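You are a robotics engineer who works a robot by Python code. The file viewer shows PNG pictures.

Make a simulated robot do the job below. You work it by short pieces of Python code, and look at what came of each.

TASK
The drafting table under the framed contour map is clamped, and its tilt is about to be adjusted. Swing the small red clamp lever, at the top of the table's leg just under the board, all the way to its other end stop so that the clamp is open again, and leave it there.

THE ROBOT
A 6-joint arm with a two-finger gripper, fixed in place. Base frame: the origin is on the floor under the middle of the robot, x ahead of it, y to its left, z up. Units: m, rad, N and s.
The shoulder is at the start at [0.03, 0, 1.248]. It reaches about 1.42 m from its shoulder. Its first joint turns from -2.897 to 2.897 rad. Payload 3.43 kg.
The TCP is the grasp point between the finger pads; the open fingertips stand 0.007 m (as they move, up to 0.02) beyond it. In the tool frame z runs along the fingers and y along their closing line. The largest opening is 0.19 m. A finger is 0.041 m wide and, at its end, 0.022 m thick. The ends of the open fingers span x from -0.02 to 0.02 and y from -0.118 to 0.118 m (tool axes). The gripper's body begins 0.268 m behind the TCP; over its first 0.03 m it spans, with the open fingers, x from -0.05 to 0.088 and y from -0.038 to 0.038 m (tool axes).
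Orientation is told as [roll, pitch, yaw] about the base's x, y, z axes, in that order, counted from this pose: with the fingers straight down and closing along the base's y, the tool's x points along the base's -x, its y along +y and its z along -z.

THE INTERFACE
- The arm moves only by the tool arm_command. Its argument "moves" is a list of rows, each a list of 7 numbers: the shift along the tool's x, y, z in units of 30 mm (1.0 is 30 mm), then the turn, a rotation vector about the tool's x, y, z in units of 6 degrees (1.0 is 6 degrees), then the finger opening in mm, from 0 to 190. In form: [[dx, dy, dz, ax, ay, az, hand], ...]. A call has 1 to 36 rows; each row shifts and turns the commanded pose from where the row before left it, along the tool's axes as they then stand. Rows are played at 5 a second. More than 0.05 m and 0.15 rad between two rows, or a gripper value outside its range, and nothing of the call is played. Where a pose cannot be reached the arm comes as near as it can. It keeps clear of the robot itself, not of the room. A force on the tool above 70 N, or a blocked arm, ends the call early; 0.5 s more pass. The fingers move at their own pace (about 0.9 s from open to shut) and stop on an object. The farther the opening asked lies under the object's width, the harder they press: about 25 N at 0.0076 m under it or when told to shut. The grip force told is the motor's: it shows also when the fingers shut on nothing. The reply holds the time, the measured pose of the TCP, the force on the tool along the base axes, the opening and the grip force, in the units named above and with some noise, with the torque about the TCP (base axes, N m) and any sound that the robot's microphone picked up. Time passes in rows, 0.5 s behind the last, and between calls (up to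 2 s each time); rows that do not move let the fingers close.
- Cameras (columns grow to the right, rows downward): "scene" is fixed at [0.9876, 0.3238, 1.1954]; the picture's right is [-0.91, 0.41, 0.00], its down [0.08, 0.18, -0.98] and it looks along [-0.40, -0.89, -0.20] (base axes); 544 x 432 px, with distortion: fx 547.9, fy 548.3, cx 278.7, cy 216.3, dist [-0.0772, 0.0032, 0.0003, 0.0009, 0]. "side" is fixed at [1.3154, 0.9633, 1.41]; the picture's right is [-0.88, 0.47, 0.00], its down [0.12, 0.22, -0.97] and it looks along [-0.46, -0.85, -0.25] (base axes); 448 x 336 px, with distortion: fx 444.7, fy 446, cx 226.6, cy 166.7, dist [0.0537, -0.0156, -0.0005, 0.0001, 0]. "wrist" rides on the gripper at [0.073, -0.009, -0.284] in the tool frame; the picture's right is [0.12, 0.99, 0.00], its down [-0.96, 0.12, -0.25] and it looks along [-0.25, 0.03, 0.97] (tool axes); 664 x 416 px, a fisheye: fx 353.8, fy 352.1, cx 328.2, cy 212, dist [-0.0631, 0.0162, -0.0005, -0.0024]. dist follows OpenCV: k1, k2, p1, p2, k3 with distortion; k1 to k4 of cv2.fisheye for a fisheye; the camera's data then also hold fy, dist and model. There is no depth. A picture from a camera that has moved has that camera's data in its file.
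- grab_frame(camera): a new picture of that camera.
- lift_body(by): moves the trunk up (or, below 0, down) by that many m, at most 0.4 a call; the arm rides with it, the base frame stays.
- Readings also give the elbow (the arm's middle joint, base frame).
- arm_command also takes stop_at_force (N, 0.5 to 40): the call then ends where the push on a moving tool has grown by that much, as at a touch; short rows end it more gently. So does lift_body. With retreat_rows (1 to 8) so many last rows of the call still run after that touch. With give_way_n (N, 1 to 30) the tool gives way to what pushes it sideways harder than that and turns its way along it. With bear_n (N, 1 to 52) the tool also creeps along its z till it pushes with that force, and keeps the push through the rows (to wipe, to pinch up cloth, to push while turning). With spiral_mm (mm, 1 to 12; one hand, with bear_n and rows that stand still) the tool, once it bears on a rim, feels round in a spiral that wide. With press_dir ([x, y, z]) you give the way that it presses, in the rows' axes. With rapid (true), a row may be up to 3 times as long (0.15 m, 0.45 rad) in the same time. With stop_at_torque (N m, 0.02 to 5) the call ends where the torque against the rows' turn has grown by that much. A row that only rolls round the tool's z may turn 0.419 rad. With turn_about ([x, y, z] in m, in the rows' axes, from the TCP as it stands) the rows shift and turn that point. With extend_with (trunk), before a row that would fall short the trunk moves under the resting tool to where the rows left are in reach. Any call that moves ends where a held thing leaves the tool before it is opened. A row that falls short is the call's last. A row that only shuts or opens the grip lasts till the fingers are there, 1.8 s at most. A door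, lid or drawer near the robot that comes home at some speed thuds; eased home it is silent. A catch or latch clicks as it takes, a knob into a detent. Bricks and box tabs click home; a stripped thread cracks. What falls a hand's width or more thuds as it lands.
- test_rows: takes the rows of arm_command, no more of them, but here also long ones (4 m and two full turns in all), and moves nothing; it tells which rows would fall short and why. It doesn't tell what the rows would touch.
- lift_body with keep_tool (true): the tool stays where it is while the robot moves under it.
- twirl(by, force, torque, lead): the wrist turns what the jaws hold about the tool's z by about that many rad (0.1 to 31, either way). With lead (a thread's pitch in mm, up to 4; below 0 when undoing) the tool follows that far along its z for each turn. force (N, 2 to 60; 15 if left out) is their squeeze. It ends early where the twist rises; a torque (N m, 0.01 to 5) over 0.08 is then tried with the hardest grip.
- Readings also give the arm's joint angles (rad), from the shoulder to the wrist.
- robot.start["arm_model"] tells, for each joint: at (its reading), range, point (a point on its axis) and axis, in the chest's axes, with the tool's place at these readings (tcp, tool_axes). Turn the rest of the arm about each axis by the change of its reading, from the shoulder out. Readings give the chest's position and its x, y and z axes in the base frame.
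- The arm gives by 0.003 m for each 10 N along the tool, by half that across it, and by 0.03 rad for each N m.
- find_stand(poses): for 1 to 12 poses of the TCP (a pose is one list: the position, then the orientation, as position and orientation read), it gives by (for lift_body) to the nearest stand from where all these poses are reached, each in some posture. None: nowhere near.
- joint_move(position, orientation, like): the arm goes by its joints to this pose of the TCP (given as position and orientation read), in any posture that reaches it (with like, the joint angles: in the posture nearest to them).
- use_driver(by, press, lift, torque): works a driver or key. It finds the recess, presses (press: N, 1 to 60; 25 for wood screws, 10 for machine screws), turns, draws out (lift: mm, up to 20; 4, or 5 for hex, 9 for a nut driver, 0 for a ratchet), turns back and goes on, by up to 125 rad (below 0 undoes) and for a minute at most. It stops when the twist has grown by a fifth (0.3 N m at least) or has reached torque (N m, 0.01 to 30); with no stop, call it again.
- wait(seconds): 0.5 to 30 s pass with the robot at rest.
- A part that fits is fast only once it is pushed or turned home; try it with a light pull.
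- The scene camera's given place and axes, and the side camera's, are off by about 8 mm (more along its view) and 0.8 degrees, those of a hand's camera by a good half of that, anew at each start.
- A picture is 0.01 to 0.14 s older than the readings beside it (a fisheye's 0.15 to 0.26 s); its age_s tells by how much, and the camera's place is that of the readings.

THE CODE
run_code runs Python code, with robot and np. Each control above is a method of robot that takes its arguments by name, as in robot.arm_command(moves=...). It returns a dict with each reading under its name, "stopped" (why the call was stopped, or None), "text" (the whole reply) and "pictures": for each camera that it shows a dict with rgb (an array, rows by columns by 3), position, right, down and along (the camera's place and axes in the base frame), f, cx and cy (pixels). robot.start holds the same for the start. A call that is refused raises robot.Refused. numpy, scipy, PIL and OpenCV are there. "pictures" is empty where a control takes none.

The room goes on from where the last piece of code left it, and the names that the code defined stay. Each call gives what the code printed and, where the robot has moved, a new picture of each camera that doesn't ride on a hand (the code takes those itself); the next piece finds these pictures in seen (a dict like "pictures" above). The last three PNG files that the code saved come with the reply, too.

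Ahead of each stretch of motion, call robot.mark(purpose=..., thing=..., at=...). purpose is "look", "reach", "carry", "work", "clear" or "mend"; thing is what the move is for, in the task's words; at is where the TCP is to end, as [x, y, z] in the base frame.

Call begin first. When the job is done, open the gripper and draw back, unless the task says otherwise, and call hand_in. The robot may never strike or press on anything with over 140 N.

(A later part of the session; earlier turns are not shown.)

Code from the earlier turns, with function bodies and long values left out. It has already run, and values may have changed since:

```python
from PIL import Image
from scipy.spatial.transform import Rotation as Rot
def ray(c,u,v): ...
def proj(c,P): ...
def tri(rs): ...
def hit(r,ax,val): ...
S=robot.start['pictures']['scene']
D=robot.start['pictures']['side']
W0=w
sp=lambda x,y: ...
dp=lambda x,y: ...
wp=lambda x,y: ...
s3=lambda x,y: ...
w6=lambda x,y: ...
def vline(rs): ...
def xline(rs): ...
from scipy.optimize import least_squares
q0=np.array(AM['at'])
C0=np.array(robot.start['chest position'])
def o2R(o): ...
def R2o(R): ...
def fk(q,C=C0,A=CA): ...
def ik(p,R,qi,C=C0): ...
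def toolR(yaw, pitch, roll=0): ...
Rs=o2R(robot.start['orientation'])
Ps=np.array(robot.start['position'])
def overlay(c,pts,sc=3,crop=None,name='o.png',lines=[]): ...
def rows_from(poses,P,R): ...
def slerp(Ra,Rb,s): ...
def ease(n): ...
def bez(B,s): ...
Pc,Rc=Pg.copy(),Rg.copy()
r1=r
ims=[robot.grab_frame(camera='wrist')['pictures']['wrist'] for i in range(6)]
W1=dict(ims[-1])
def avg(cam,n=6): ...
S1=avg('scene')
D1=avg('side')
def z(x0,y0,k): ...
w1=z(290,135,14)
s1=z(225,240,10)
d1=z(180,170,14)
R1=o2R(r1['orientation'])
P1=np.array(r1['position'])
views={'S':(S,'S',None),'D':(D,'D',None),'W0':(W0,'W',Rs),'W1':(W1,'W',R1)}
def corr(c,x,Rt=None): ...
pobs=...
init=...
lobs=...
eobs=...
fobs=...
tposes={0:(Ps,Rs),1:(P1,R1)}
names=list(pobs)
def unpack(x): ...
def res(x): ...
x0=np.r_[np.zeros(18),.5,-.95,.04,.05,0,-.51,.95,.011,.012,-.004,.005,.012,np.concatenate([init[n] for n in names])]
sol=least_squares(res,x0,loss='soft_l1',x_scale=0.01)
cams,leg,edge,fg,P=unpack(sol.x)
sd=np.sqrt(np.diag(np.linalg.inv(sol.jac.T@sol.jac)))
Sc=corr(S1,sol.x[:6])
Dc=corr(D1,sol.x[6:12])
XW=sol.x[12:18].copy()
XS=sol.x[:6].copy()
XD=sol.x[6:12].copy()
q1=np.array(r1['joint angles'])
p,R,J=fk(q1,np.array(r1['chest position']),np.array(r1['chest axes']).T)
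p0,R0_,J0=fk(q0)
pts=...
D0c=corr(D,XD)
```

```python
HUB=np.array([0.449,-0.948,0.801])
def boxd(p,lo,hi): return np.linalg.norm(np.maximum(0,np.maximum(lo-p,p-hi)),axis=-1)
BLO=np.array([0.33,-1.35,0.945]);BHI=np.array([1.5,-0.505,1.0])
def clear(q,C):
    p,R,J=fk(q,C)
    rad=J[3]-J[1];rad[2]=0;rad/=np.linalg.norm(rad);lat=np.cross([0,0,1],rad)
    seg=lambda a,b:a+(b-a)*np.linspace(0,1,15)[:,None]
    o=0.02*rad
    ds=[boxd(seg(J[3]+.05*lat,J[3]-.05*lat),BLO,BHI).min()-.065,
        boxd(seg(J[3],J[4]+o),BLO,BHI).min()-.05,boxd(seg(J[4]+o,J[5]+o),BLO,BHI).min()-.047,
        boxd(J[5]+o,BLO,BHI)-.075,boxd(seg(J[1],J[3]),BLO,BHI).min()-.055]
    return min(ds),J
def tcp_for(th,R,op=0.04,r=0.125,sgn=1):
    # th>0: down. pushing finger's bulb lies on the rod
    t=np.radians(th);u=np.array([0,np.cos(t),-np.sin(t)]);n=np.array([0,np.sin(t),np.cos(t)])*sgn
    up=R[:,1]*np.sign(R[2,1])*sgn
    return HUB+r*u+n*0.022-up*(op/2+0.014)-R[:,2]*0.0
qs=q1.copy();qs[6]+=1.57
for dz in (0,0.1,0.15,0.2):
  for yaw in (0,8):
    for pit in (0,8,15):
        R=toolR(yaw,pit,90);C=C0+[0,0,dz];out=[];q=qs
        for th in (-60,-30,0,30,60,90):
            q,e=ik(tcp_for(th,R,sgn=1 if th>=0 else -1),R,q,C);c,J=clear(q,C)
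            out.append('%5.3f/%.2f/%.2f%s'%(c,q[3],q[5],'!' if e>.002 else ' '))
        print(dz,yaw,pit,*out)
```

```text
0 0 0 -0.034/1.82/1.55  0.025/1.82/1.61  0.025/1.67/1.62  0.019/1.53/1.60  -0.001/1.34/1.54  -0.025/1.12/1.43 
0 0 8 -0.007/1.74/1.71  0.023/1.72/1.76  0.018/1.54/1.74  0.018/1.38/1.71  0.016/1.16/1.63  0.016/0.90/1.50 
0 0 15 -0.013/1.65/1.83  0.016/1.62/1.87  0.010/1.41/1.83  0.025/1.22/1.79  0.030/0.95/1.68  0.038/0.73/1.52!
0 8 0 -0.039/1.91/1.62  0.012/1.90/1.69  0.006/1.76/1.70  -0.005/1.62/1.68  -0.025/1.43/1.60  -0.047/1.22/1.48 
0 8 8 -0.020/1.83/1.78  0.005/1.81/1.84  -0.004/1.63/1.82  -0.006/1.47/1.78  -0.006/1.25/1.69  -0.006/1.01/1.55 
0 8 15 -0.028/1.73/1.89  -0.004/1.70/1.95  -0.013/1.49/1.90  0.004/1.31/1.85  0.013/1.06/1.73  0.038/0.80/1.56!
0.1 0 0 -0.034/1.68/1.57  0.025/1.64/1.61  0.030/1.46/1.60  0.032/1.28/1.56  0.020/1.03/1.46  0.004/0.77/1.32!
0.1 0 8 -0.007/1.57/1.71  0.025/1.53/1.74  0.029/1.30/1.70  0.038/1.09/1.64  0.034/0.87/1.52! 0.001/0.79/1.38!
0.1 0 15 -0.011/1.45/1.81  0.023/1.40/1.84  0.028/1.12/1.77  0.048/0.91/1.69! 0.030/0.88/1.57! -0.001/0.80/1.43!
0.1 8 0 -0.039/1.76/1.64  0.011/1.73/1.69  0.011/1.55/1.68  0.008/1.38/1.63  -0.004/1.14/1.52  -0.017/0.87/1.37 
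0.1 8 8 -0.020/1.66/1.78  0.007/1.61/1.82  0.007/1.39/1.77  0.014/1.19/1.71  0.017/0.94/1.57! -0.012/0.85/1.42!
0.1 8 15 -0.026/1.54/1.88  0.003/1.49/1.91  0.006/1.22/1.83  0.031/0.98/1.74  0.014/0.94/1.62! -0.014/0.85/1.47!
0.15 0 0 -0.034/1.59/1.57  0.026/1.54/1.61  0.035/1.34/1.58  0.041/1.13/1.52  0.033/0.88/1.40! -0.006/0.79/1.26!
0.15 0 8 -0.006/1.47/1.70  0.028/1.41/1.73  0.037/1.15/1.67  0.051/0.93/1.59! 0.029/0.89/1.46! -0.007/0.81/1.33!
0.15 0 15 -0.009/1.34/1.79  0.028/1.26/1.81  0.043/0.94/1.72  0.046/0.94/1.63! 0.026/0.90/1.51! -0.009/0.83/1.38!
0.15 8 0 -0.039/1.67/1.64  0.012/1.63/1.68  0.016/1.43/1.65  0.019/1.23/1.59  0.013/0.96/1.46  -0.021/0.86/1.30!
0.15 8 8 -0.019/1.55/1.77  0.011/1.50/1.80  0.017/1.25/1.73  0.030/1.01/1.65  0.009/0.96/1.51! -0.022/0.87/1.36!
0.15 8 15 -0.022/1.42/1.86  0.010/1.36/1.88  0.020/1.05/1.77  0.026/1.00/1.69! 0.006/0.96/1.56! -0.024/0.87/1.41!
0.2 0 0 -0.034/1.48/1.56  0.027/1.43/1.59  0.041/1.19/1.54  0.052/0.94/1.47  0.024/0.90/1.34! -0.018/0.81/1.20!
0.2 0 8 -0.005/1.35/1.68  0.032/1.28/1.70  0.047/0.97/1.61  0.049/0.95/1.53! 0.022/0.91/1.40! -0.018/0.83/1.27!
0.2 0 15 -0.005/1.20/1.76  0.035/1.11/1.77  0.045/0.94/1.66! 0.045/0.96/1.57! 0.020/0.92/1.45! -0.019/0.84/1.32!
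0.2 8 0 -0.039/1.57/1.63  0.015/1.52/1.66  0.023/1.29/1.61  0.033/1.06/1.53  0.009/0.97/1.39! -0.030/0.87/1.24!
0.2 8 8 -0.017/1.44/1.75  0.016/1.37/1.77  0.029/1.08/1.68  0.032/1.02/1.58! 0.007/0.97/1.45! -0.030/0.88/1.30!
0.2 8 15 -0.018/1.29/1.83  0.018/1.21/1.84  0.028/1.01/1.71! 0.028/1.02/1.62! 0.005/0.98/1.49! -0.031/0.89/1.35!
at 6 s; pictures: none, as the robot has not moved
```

```python
for dz in (-0.1,0):
  for yaw in (-5,-10,-15):
    for pit in (0,6,12):
        R=toolR(yaw,pit,90);C=C0+[0,0,dz];out=[];q=qs
        for th in (-60,-30,0,30,60,90,100):
            q,e=ik(tcp_for(th,R,sgn=1 if th>=0 else -1),R,q,C);c,J=clear(q,C)
            out.append('%5.3f/%.2f/%.2f%s'%(c,q[1],q[3],'!' if e>.002 else ' '))
        print(dz,yaw,pit,*out)
print(q)
```

```text
-0.1 -5 0 -0.035/1.13/1.87  0.026/1.21/1.88  0.035/1.37/1.77  0.027/1.48/1.66  0.001/1.59/1.49  -0.028/1.65/1.31  -0.036/1.67/1.25 
-0.1 -5 6 -0.006/1.20/1.83  0.032/1.29/1.83  0.029/1.45/1.70  0.022/1.56/1.57  0.007/1.66/1.39  -0.009/1.74/1.19  -0.015/1.75/1.13 
-0.1 -5 12 -0.004/1.28/1.77  0.028/1.37/1.76  0.018/1.52/1.61  0.019/1.64/1.47  0.007/1.75/1.27  -0.002/1.83/1.04  -0.005/1.85/0.97 
-0.1 -10 0 -0.039/1.14/1.79  0.023/1.22/1.80  0.038/1.38/1.70  0.035/1.49/1.58  0.010/1.60/1.41  -0.017/1.67/1.22  -0.024/1.69/1.16 
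-0.1 -10 6 -0.009/1.22/1.75  0.033/1.30/1.75  0.034/1.45/1.62  0.031/1.57/1.49  0.016/1.68/1.31  0.003/1.76/1.10  -0.002/1.78/1.03 
-0.1 -10 12 -0.004/1.29/1.69  0.031/1.37/1.69  0.027/1.53/1.53  0.028/1.65/1.39  0.020/1.76/1.18  0.012/1.86/0.94  0.010/1.88/0.86 
-0.1 -15 0 -0.046/1.16/1.70  0.018/1.24/1.72  0.037/1.39/1.61  0.038/1.50/1.49  0.017/1.61/1.32  -0.007/1.70/1.11  -0.013/1.71/1.05 
-0.1 -15 6 -0.012/1.23/1.66  0.030/1.31/1.67  0.035/1.46/1.54  0.038/1.58/1.41  0.025/1.69/1.21  0.016/1.79/0.98  0.012/1.81/0.90 
-0.1 -15 12 -0.007/1.31/1.61  0.030/1.39/1.60  0.031/1.54/1.45  0.035/1.66/1.30  0.032/1.78/1.08  0.029/1.89/0.80  0.033/1.93/0.71 
0 -5 0 -0.035/1.30/1.76  0.026/1.39/1.75  0.034/1.54/1.61  0.031/1.66/1.46  0.011/1.77/1.26  -0.013/1.85/1.04  -0.018/1.87/0.97 
0 -5 6 -0.006/1.38/1.70  0.030/1.46/1.68  0.030/1.62/1.51  0.030/1.74/1.35  0.021/1.86/1.13  0.023/1.96/0.86  0.023/1.98/0.78 
0 -5 12 -0.007/1.45/1.63  0.027/1.54/1.60  0.024/1.70/1.40  0.031/1.83/1.22  0.038/1.96/0.96  0.044/2.06/0.68! 0.041/2.06/0.64!
0 -10 0 -0.039/1.31/1.68  0.023/1.40/1.67  0.037/1.55/1.53  0.038/1.67/1.38  0.020/1.78/1.17  0.000/1.88/0.93  -0.003/1.90/0.85 
0 -10 6 -0.009/1.39/1.62  0.031/1.47/1.60  0.035/1.63/1.43  0.039/1.75/1.27  0.032/1.88/1.03  0.040/1.99/0.73  0.042/2.03/0.62 
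0 -10 12 -0.006/1.46/1.55  0.030/1.55/1.52  0.032/1.71/1.32  0.040/1.84/1.13  0.053/1.98/0.84  0.050/2.06/0.63! 0.046/2.06/0.60!
0 -15 0 -0.046/1.33/1.59  0.018/1.41/1.58  0.037/1.56/1.44  0.041/1.68/1.29  0.028/1.81/1.06  0.015/1.92/0.79  0.016/1.95/0.69 
0 -15 6 -0.012/1.40/1.53  0.028/1.48/1.52  0.037/1.64/1.34  0.046/1.77/1.17  0.044/1.91/0.91  0.062/2.06/0.53  0.055/2.06/0.50!
0 -15 12 -0.009/1.48/1.46  0.030/1.56/1.43  0.037/1.72/1.23  0.049/1.86/1.03  0.070/2.03/0.69  0.057/2.06/0.57! 0.051/2.06/0.54!
[ 0.8297  2.0595  0.      0.545  -2.1729  1.4032  1.1236]
at 6 s; pictures: none, as the robot has not moved
```

```python
OP=0.046
Rw=toolR(-10,5,90)
Pg=np.array([0.445,-0.762,0.798])
n=18
poses=[(bez([Pc,[0.43,-0.69,0.799],[0.445,-0.72,0.798],Pg],s),slerp(Rc,Rw,s),60+(46-60)*s) for s in ease(n)]
rows=rows_from(poses,Pc,Rc)
a=np.array(rows);print(np.linalg.norm(a[:,:3],axis=1).max()*.03,np.linalg.norm(a[:,3:6],axis=1).max()*.1047)
q=q1.copy();cs=[]
for p,R,h in poses:
    q,e=ik(p,R,q);cs.append(clear(q,C0)[0])
print(np.round(cs,3),q)
t=robot.test_rows(moves=rows)['text'];print(t)
if 'every row is in reach' in t and min(cs)>0.025:
    robot.mark(purpose='reach',thing='red clamp lever',at=Pg.tolist())
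    r2=robot.arm_command(moves=rows);print(r2['text'])
    Pc,Rc=Pg.copy(),Rw.copy()
    W2=avg('wrist',4)
    W2c=corr(W2,XW,o2R(r2['orientation']))
    overlay(W2c,[(P['tip'],'lime'),(P['root'],'lime'),(HUB,'cyan'),(np.array(r2['position']),'yellow')],2,name='w.png')
    overlay(W2c,[(P['tip'],'lime'),(P['root'],'lime'),(HUB,'cyan'),(np.array(r2['position']),'yellow')],7,crop=(250,110,410,260),name='w2.png')
```

```text
0.009447677253836372 0.12542628318341828
[0.132 0.129 0.125 0.122 0.118 0.115 0.112 0.11  0.108 0.106 0.104 0.102 0.1   0.097 0.094 0.091 0.089 0.088] [ 0.6304  1.5905  0.      1.5792 -2.0243  1.6704  1.5961]
every row is in reach
clock: 10.4
position: [0.4423, -0.763, 0.7954]
orientation: [-1.661, 0.002, -0.173]
ft_force: [0.2, -0.1, 0.2]
ft_torque: [0.04, -0.01, 0.01]
opening: 0.0468
grip_force: 0.0
joint angles: [0.651, 1.574, 0.0, 1.632, -2.042, 1.686, 1.648]
elbow: [0.4852, -0.3442, 1.2006]
joints allow a turn about the tool's z of: [1.396, -4.538]
trunk travel left (down, up): [-0.225, 0.215]
chest position: [0.0258, -0.0001, 1.2496]
chest axes: [[0.9998, 0.0, -0.0206], [0.0, 1.0, 0.0001], [0.0206, -0.0001, 0.9998]]
at 10 s; pictures: scene, side, w.png, w2.png
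```

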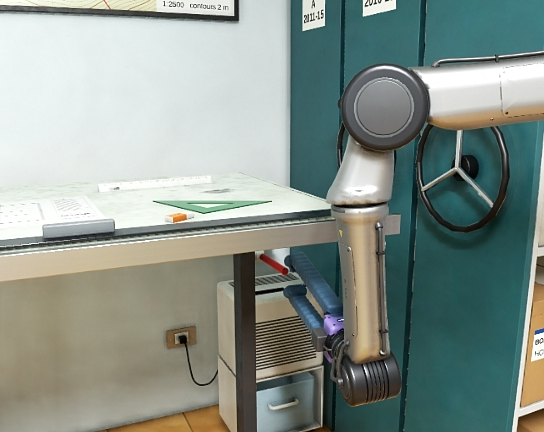

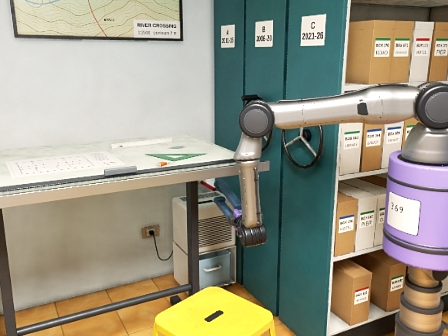

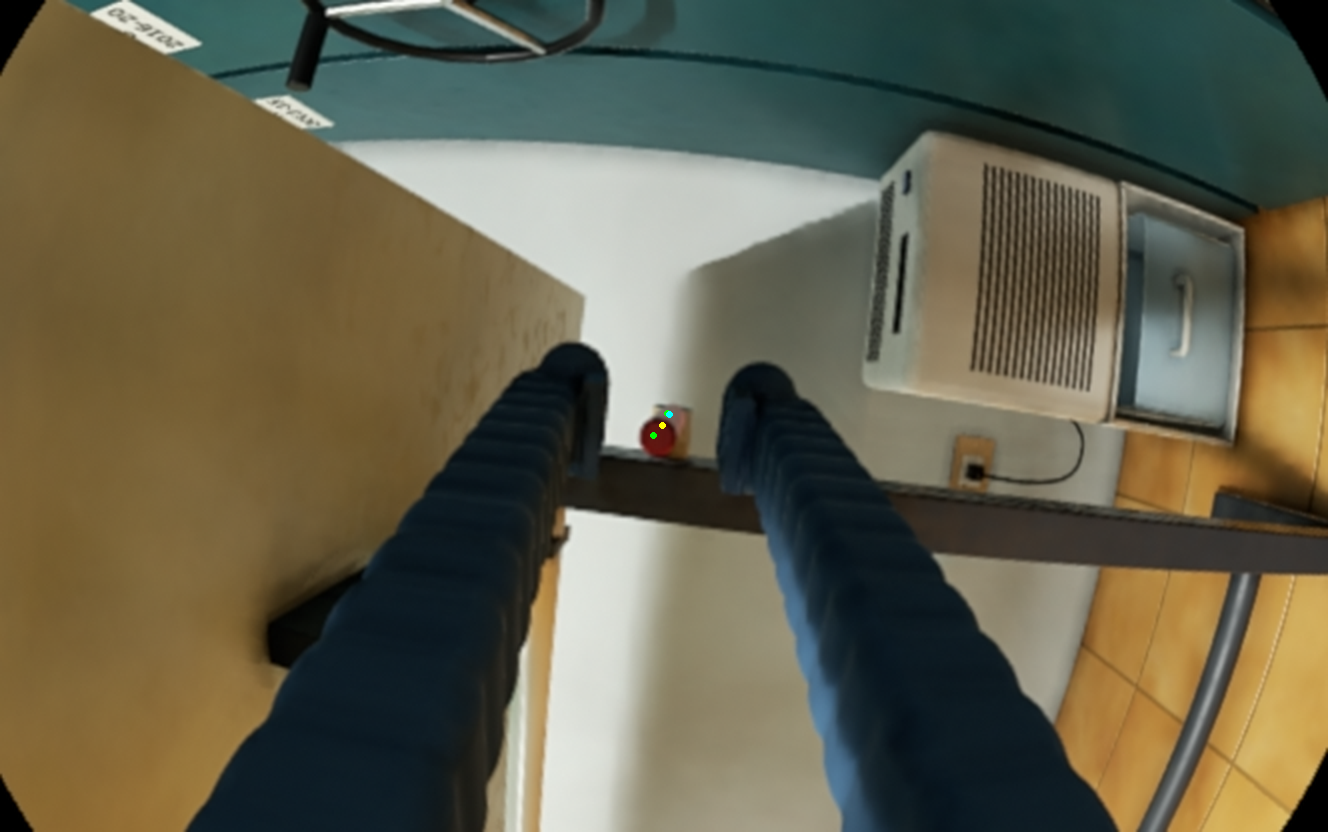

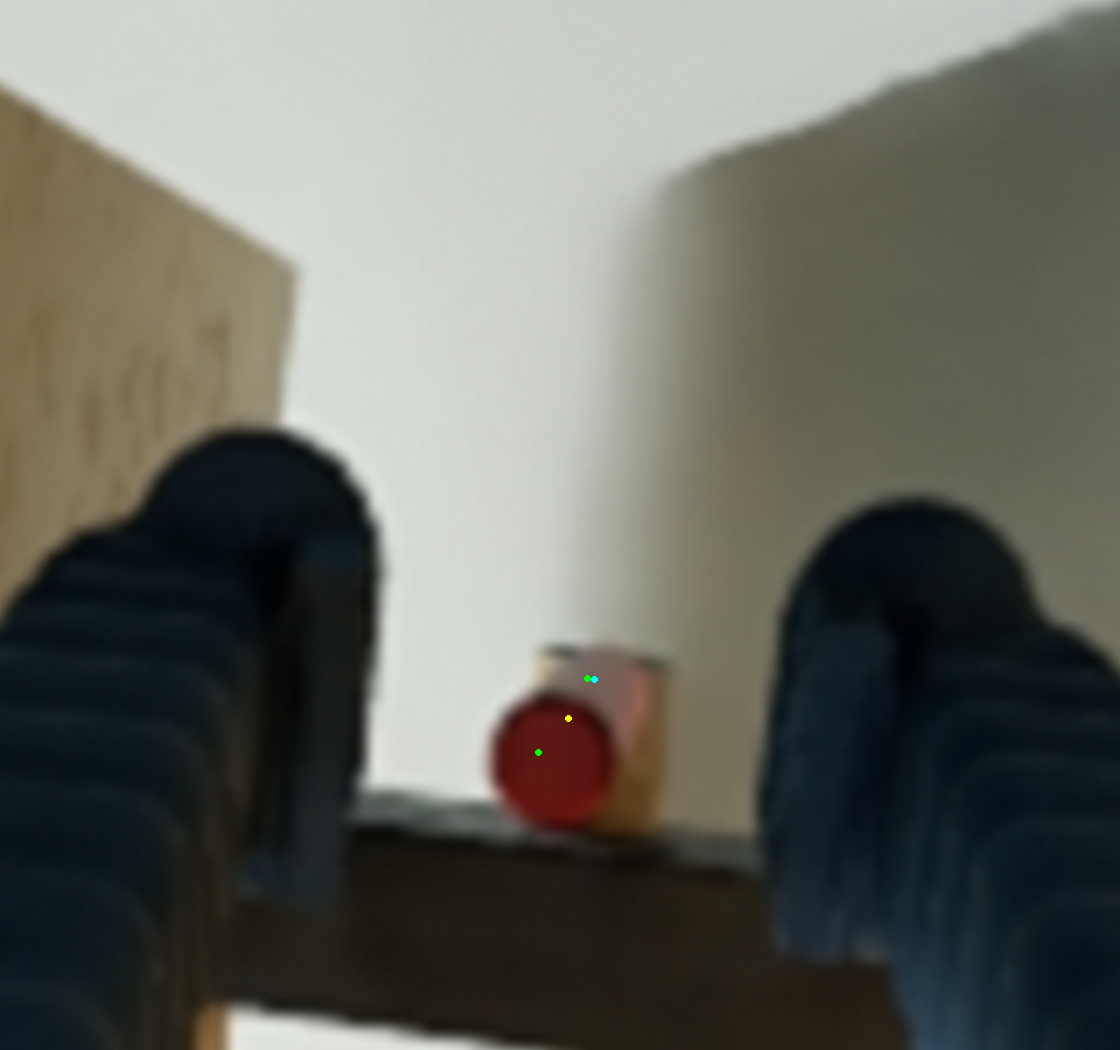

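```python
HUB=np.array([0.443,-0.948,0.7995])   # x: the fingers' line, a little off the leg
def arc(th,r=0.125):
    t=np.radians(th);u=np.array([0,np.cos(t),-np.sin(t)]);n=np.array([0,np.sin(t),np.cos(t)])
    p=HUB+r*u+n*0.0205+Rw[:,1]*(OP/2+0.012)+0.001*Rw[:,2];p[0]=HUB[0];return p
def here(r): return np.array(r['position']),o2R(r['orientation'])
def look(r,tag=''):
    w=corr(avg('wrist',3),XW,o2R(r['orientation']))
    H=HUB.copy();H[0]=0.450
    L=[([H,H+0.151*np.array([0,np.cos(t),-np.sin(t)])],'cyan') for t in np.radians([0,30,60,90])]
    overlay(w,[],5,crop=(170,100,450,300),name='w.png',lines=L)
    s=corr(avg('scene',3),XS);overlay(s,[],7,crop=(220,235,380,375),name='s.png',lines=L)
    return w,s
Pm,Rm=here(r2)
Pi=arc(0)+[0,0,0.008]
poses=[(Pm+(Pi-Pm)*s,Rm,46) for s in ease(7)]
robot.mark(purpose='reach',thing='red clamp lever',at=Pi.tolist())
r3=robot.arm_command(moves=rows_from(poses,Pm,Rm));print(r3['position'],r3['ft_force'],r3['stopped'],Pi)
if not r3['stopped'] and np.linalg.norm(r3['ft_force'])<3:
    poses=[(arc(0)+[0,0,0.004],Rm,46)]+[(arc(t),Rm,46) for t in np.arange(0,44.1,2)]
    robot.mark(purpose='work',thing='red clamp lever',at=poses[-1][0].tolist())
    r4=robot.arm_command(moves=rows_from(poses,Pi,Rm),stop_at_force=15);print(r4['text'],poses[-1][0])
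    W4,S4=look(r4)
```

```text
[0.443, -0.8277, 0.7944] [-0.4, -0.1, -0.1] None [ 0.443  -0.827   0.7932]
clock: 17.3
position: [0.4431, -0.848, 0.6931]
orientation: [-1.662, 0.003, -0.173]
ft_force: [-0.3, -0.3, -0.7]
ft_torque: [0.0, 0.0, -0.01]
opening: 0.0468
grip_force: 0.2
joint angles: [0.752, 1.777, 0.0, 1.244, -2.154, 1.592, 1.489]
elbow: [0.4323, -0.3761, 1.0861]
joints allow a turn about the tool's z of: [1.571, -4.363]
trunk travel left (down, up): [-0.225, 0.215]
chest position: [0.0259, -0.0001, 1.2496]
chest axes: [[0.9998, 0.0, -0.0207], [0.0, 1.0, 0.0001], [0.0207, -0.0001, 0.9998]]
heard: click [ 0.443  -0.8478  0.6926]
at 17 s; pictures: scene, side, w.png, s.png
```

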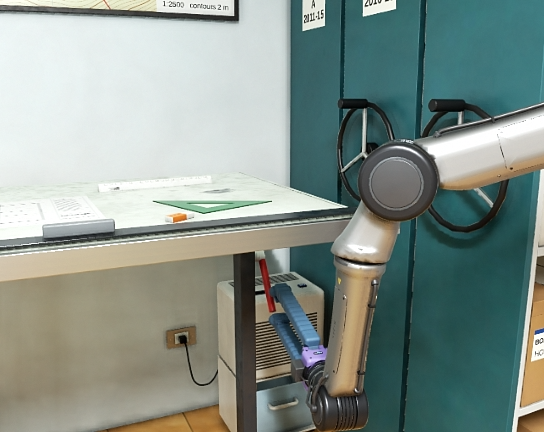

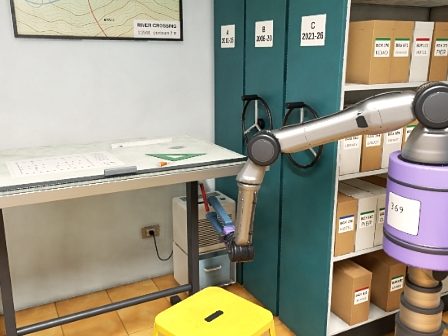

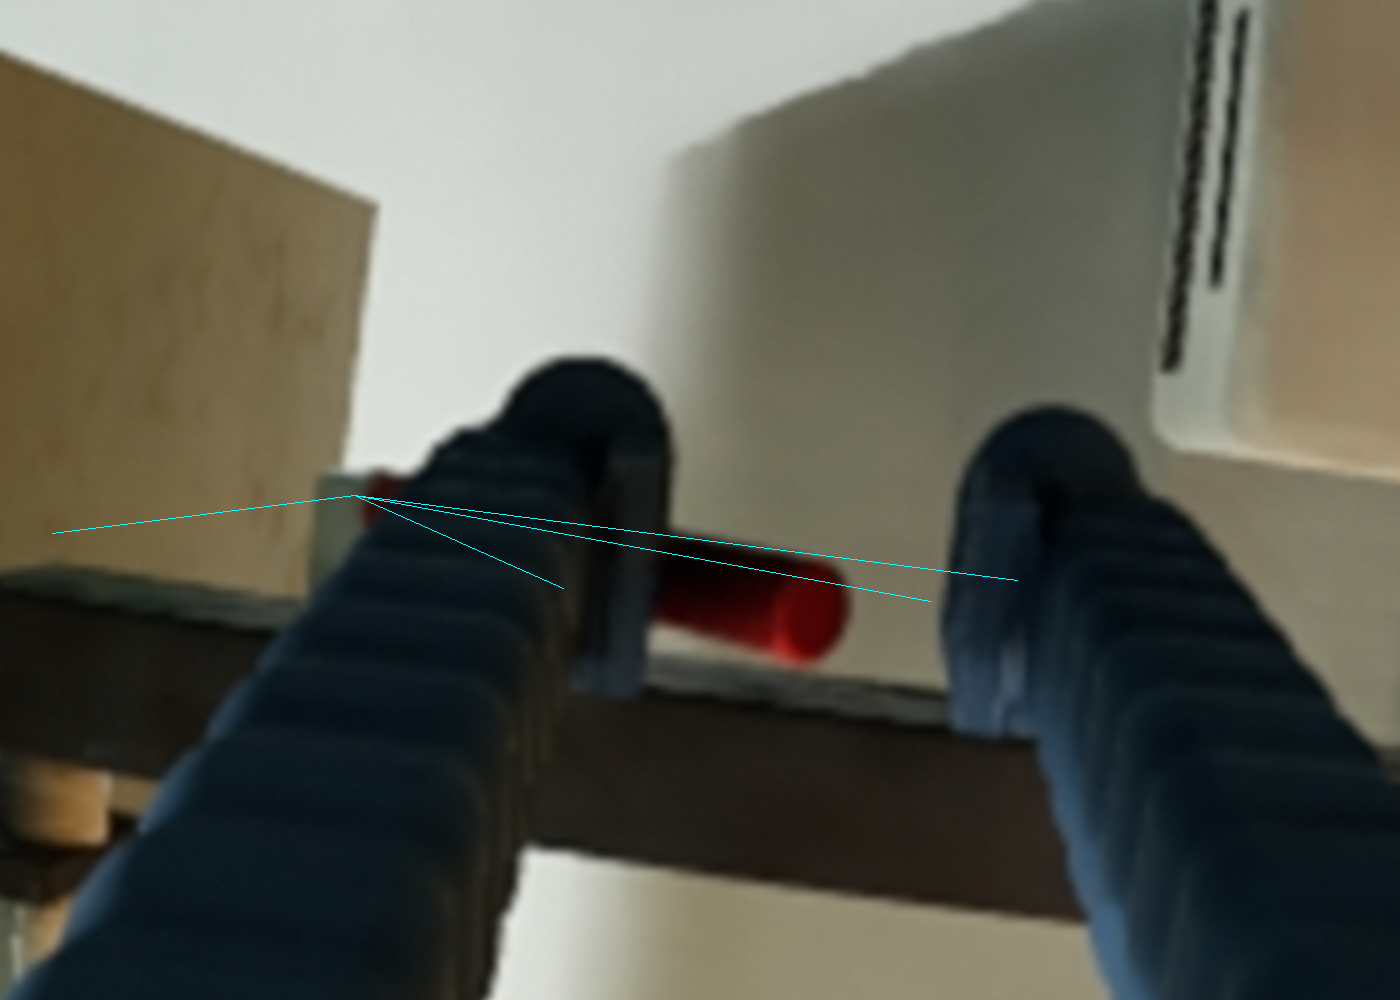

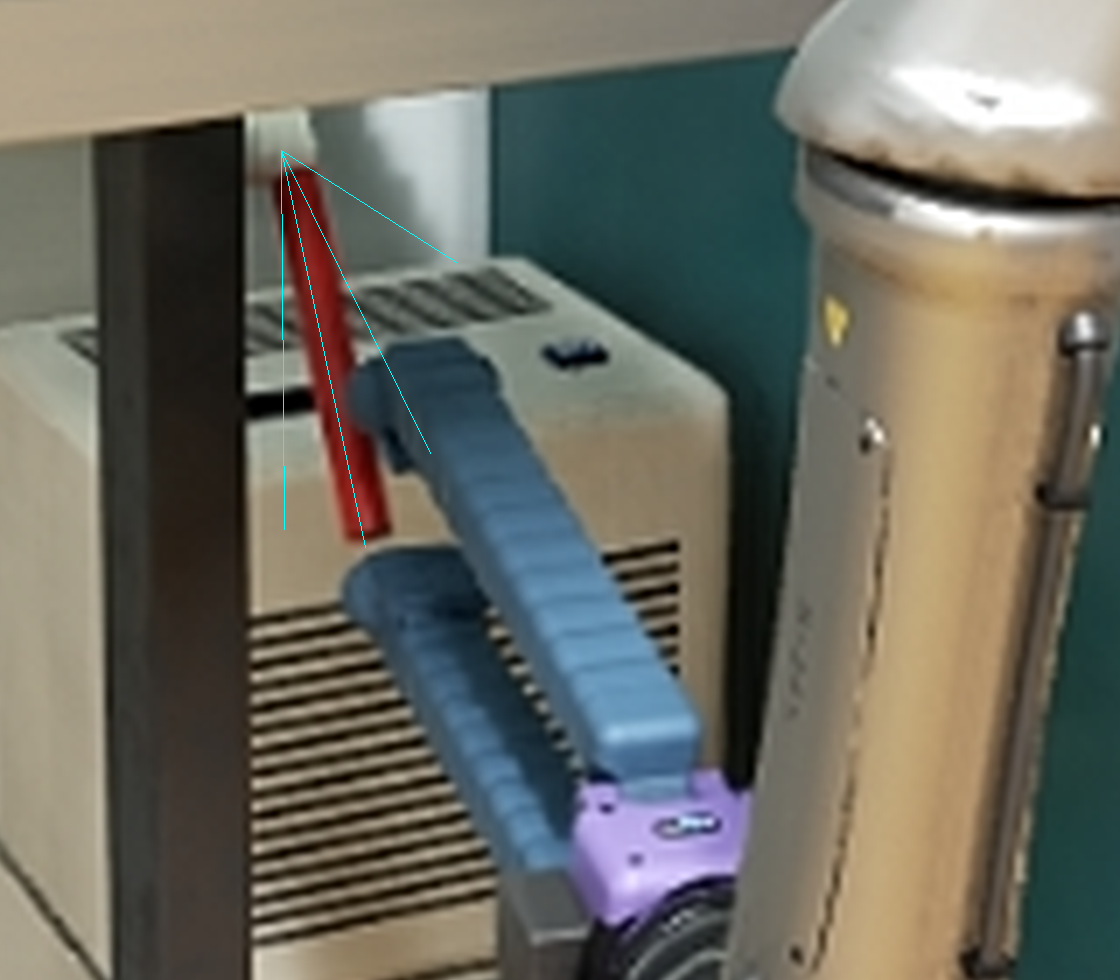

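```python
w5=z(170,100,5);s7=z(220,235,7)
T,e=tri([ray(W4,*w5(812,612)),ray(S4,*s7(368,533))]);print(T,e)
T0,e=tri([ray(W2c,*z(250,110,7)(552,763)),ray(Sc,*s1(600,320)),ray(cams['W1'],*w1(510,607))]);print(T0,e)
Hh,e=tri([ray(W4,*w5(355,500)),ray(W2c,*z(250,110,7)(605,682)),ray(S4,*s7(290,152))]);print('hub',Hh,e)
for h in (Hh,HUB):
    d=T-h;print(np.degrees(np.arctan2(-d[2],d[1])),np.hypot(d[1],d[2]),np.hypot(*(T0-h)[1:]))
q=np.array(r4['joint angles']);print(clear(q,C0))
for t in range(44,105,10):
    q,e=ik(arc(t),Rw,q);print(t,arc(t),round(clear(q,C0)[0],3),q.round(2))
Pm,Rm=here(r4)
poses=[(arc(t),Rm,46) for t in np.arange(46,100.1,2)]
print(robot.test_rows(moves=rows_from(poses,Pm,Rm))['text'])
```

```text
[ 0.4551 -0.8535  0.6857] [np.float64(0.003835085834792884), np.float64(0.003835085834792745)]
[ 0.4505 -0.7983  0.7998] [np.float64(0.0013917685745389132), np.float64(0.0009365296067627936), np.float64(0.0005086228126328135)]
hub [ 0.4493 -0.9441  0.799 ] [np.float64(0.0015401652225766386), np.float64(0.0003828931581056895), np.float64(0.0013309605190003238)]
51.342472799580825 0.14509746802661644 0.1458096209919413
50.296460035652856 0.14797344044285277 0.14969806881372213
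(np.float64(0.024713342973411587), array([[ 0.0304,  0.    ,  1.0711],
       [ 0.0305, -0.0001,  1.2491],
       [ 0.1527, -0.1144,  1.2141],
       [ 0.4311, -0.3748,  1.0884],
       [ 0.4759, -0.4166,  0.9571],
       [ 0.5017, -0.4407,  0.6669],
       [ 0.4896, -0.5093,  0.673 ]]))
44 [ 0.443  -0.8478  0.6926] 0.031 [ 0.74  1.8   0.    1.19 -2.14  1.58  1.44]
54 [ 0.443  -0.8619  0.6756] 0.028 [ 0.75  1.84  0.    1.1  -2.16  1.55  1.41]
64 [ 0.443  -0.8788  0.6614] 0.027 [ 0.77  1.88  0.    1.02 -2.17  1.52  1.37]
74 [ 0.443  -0.8978  0.6502] 0.029 [ 0.79  1.92  0.    0.92 -2.19  1.48  1.33]
84 [ 0.443  -0.9185  0.6425] 0.031 [ 0.81  1.96  0.    0.83 -2.2   1.44  1.28]
94 [ 0.443  -0.9403  0.6386] 0.034 [ 0.83  1.99  0.    0.73 -2.22  1.4   1.23]
104 [ 0.443  -0.9623  0.6385] 0.037 [ 0.85  2.02  0.    0.62 -2.22  1.35  1.18]
every row is in reach
at 17 s; pictures: scene, side
```

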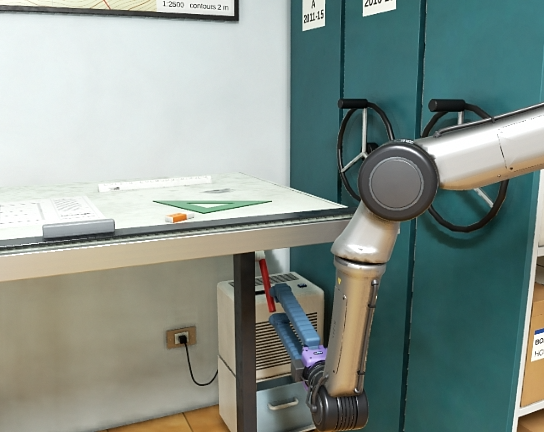

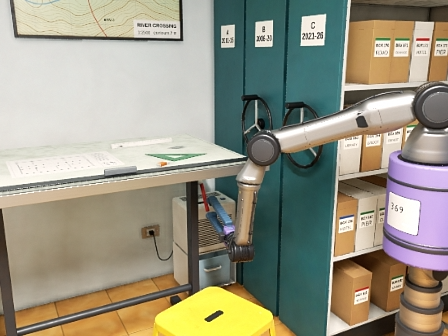

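```python
HUB[0]=0.444
poses=[(arc(t),Rm,46) for t in np.arange(46,94.1,2)]
robot.mark(purpose='work',thing='red clamp lever',at=arc(82).tolist())
r5=robot.arm_command(moves=rows_from(poses,Pm,Rm),stop_at_force=8);print(r5['text'],poses[-1][0])
W5,S5=look(r5)
```

```text
clock: 19.7
position: [0.4446, -0.8659, 0.6703]
orientation: [-1.664, -0.002, -0.172]
ft_force: [-0.7, 0.2, 1.9]
ft_torque: [-0.08, -0.04, 0.02]
opening: 0.047
grip_force: 0.5
joint angles: [0.771, 1.831, 0.0, 1.136, -2.175, 1.562, 1.45]
elbow: [0.4191, -0.3753, 1.0586]
joints allow a turn about the tool's z of: [1.571, -4.363]
trunk travel left (down, up): [-0.225, 0.215]
chest position: [0.0259, -0.0002, 1.2496]
chest axes: [[0.9998, 0.0, -0.0208], [0.0, 1.0, 0.0002], [0.0208, -0.0002, 0.9998]]
stopped in row 9: the force on the tool changed by as much as was asked; the commanded pose now lies on the row's line, as far along as the tool got [ 0.444  -0.9403  0.6386]
at 20 s; pictures: scene, side, w.png, s.png
```

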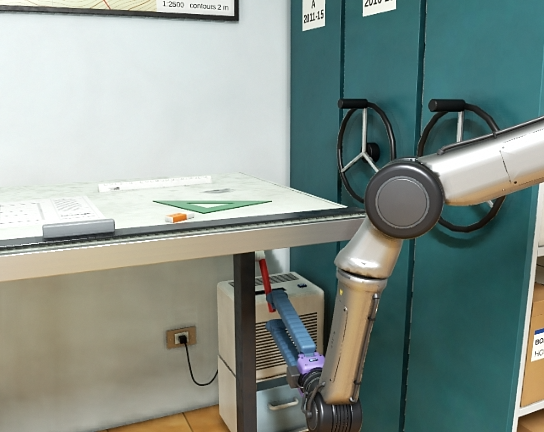

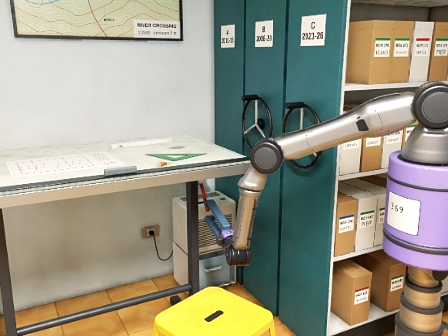

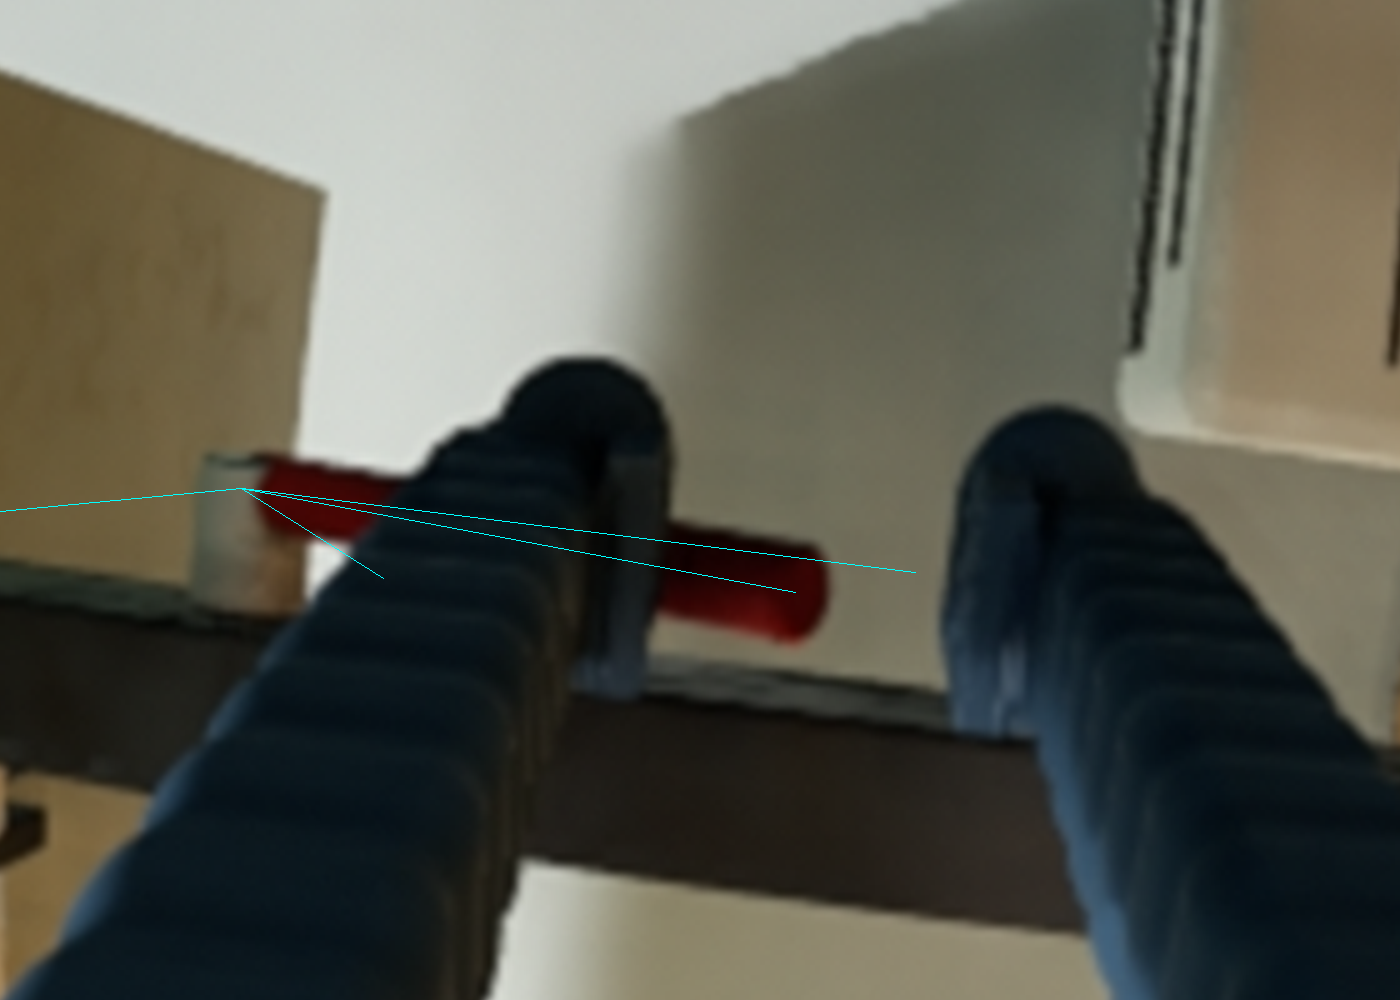

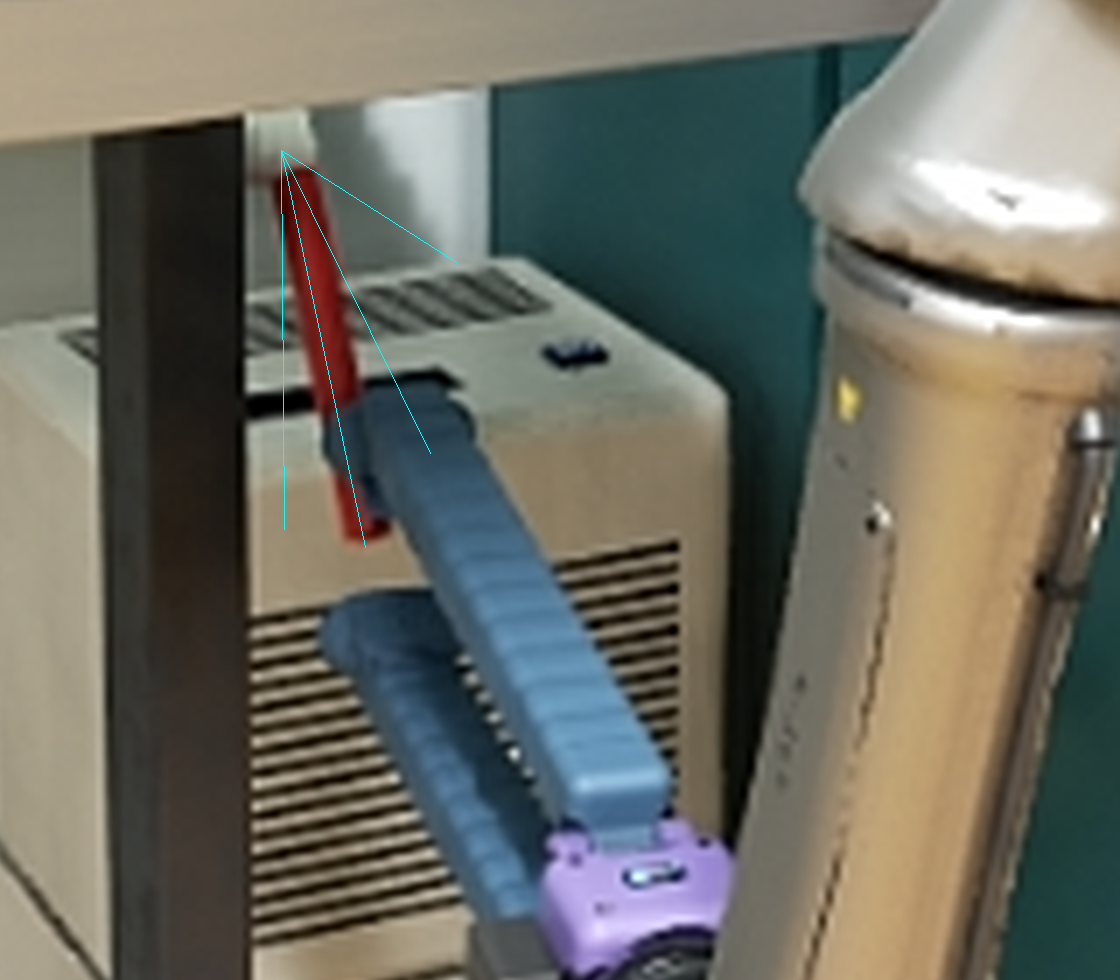

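```python
print(tri([ray(W5,*w5(808,594)),ray(S5,*s7(368,533))]))
Pm,Rm=here(r5)
t=np.radians(57);dn=-np.array([0,np.sin(t),np.cos(t)])
poses=[(Pm+dn*0.0015*(i+1),Rm,46) for i in range(10)]
robot.mark(purpose='work',thing='red clamp lever',at=(Pm+dn*0.002).tolist())
r6=robot.arm_command(moves=rows_from(poses,Pm,Rm),stop_at_force=15);print(r6['text'])
print('advance',(np.array(r6['position'])-Pm)@dn)
W6,S6=look(r6)
```

```text
(array([ 0.4484, -0.8784,  0.6694]), [np.float64(0.003180421428146246), np.float64(0.0031804214281462018)])
clock: 21.4
position: [0.4451, -0.8657, 0.6703]
orientation: [-1.672, 0.001, -0.17]
ft_force: [0.3, 3.8, -0.1]
ft_torque: [-0.06, 0.03, 0.06]
opening: 0.047
grip_force: 0.1
joint angles: [0.771, 1.84, 0.0, 1.124, -2.178, 1.567, 1.445]
elbow: [0.4159, -0.3738, 1.0532]
joints allow a turn about the tool's z of: [1.571, -4.363]
trunk travel left (down, up): [-0.225, 0.215]
chest position: [0.0259, 0.0001, 1.2496]
chest axes: [[0.9998, 0.0, -0.0207], [0.0, 1.0, -0.0001], [0.0207, 0.0001, 0.9998]]
stopped in row 6: the force on the tool changed by as much as was asked; the commanded pose now lies on the row's line, as far along as the tool got
advance -0.00016773411358906633
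at 21 s; pictures: scene, side, w.png, s.png
```

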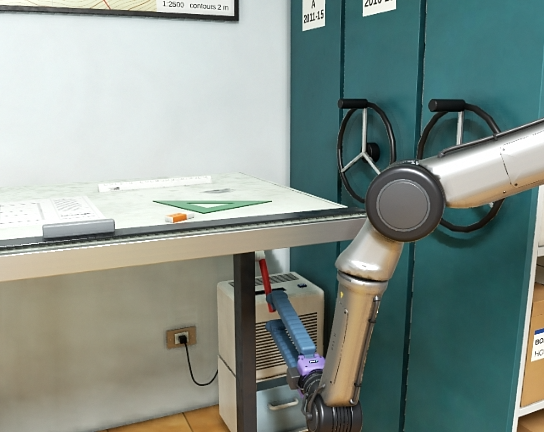

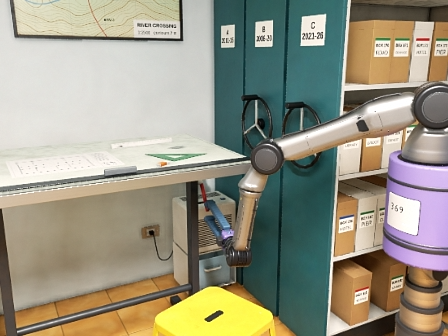

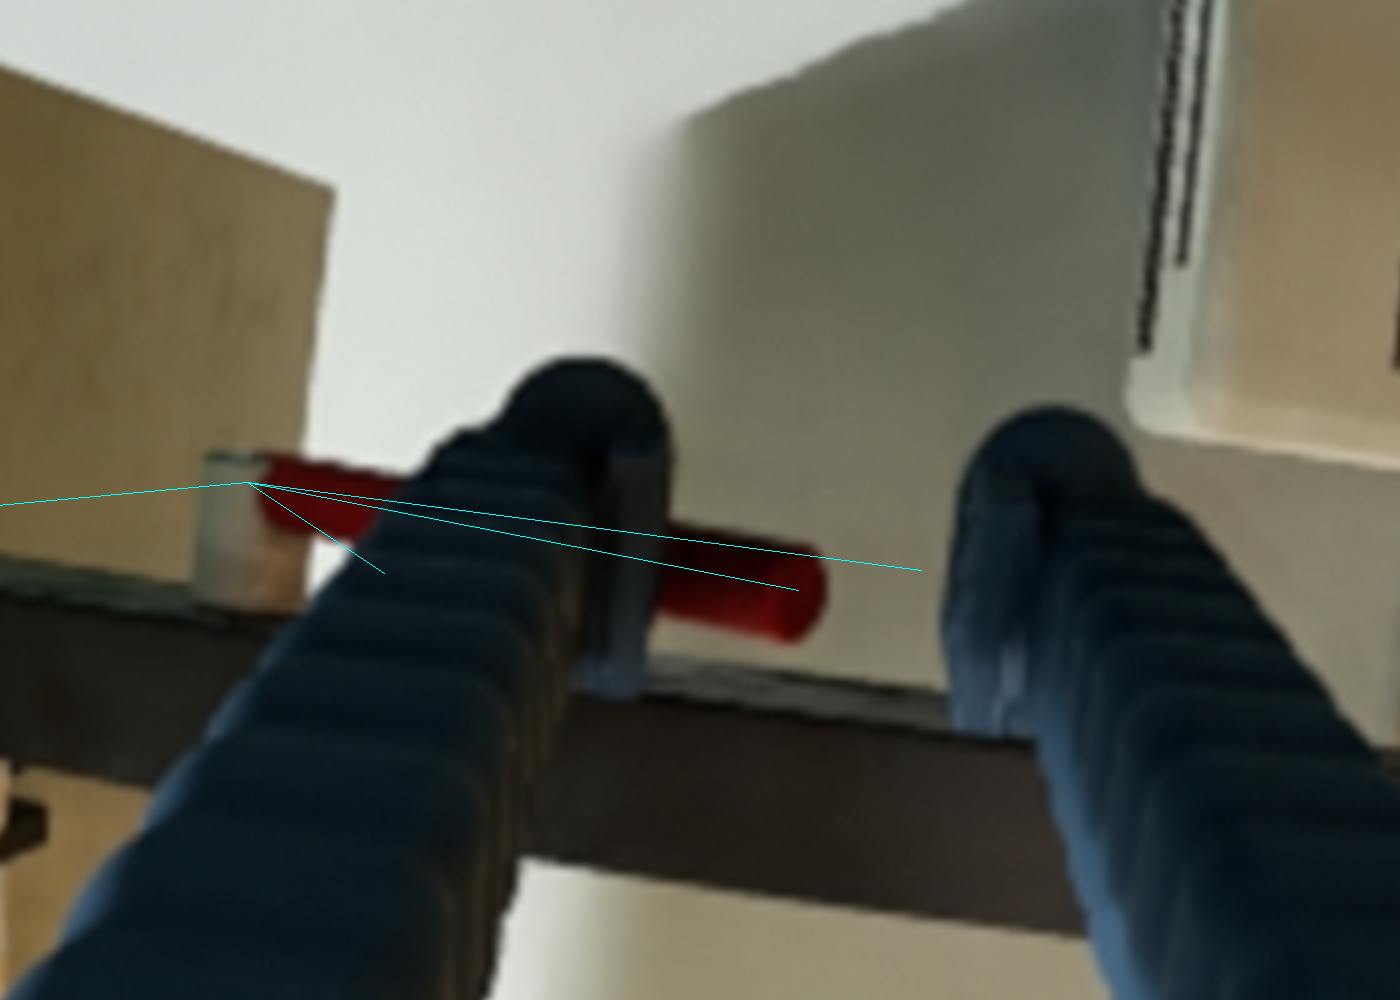

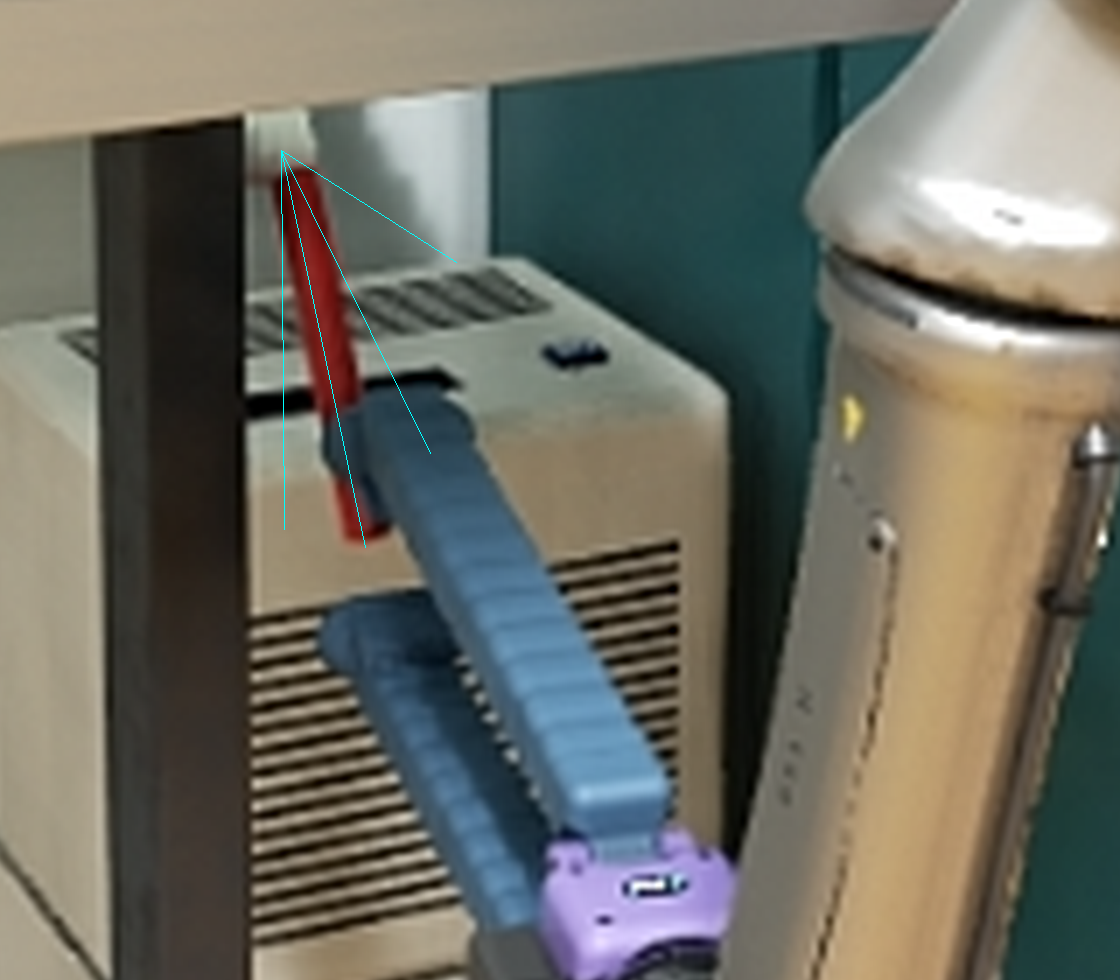

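```python
Pm,Rm=here(r6)
Pe=np.array([0.445,-0.66,0.71])
poses=[(bez([Pm,Pm+[0,0.08,0.004],Pe],s),Rm,46+(190-46)*np.clip((s-0.12)/0.8,0,1)) for s in ease(12)]
rows=rows_from(poses,Pm,Rm)
q=np.array(r6['joint angles']);cs=[]
for p,R,h in poses:
    q,e=ik(p,R,q);cs.append(clear(q,C0)[0])
print(np.round(cs,3))
t=robot.test_rows(moves=rows)['text'];print(t)
if 'every row is in reach' in t and min(cs)>0.02:
    robot.mark(purpose='clear',thing='red clamp lever',at=Pe.tolist())
    r7=robot.arm_command(moves=rows);print(r7['text'])
    W7,S7=look(r7)
```

```text
[0.034 0.039 0.046 0.056 0.069 0.085 0.102 0.118 0.133 0.146 0.157 0.163]
every row is in reach
clock: 24.3
position: [0.4444, -0.6619, 0.713]
orientation: [-1.655, -0.002, -0.17]
ft_force: [-0.4, -0.3, 0.5]
ft_torque: [0.0, -0.01, 0.0]
opening: 0.1897
grip_force: 0.0
joint angles: [0.496, 1.719, 0.0, 1.578, -1.88, 1.7, 1.742]
elbow: [0.5205, -0.2645, 1.1203]
joints allow a turn about the tool's z of: [1.222, -4.538]
trunk travel left (down, up): [-0.225, 0.215]
chest position: [0.0258, -0.0003, 1.2496]
chest axes: [[0.9998, 0.0, -0.0207], [0.0, 1.0, 0.0003], [0.0207, -0.0003, 0.9998]]
at 24 s; pictures: scene, side, w.png, s.png
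```

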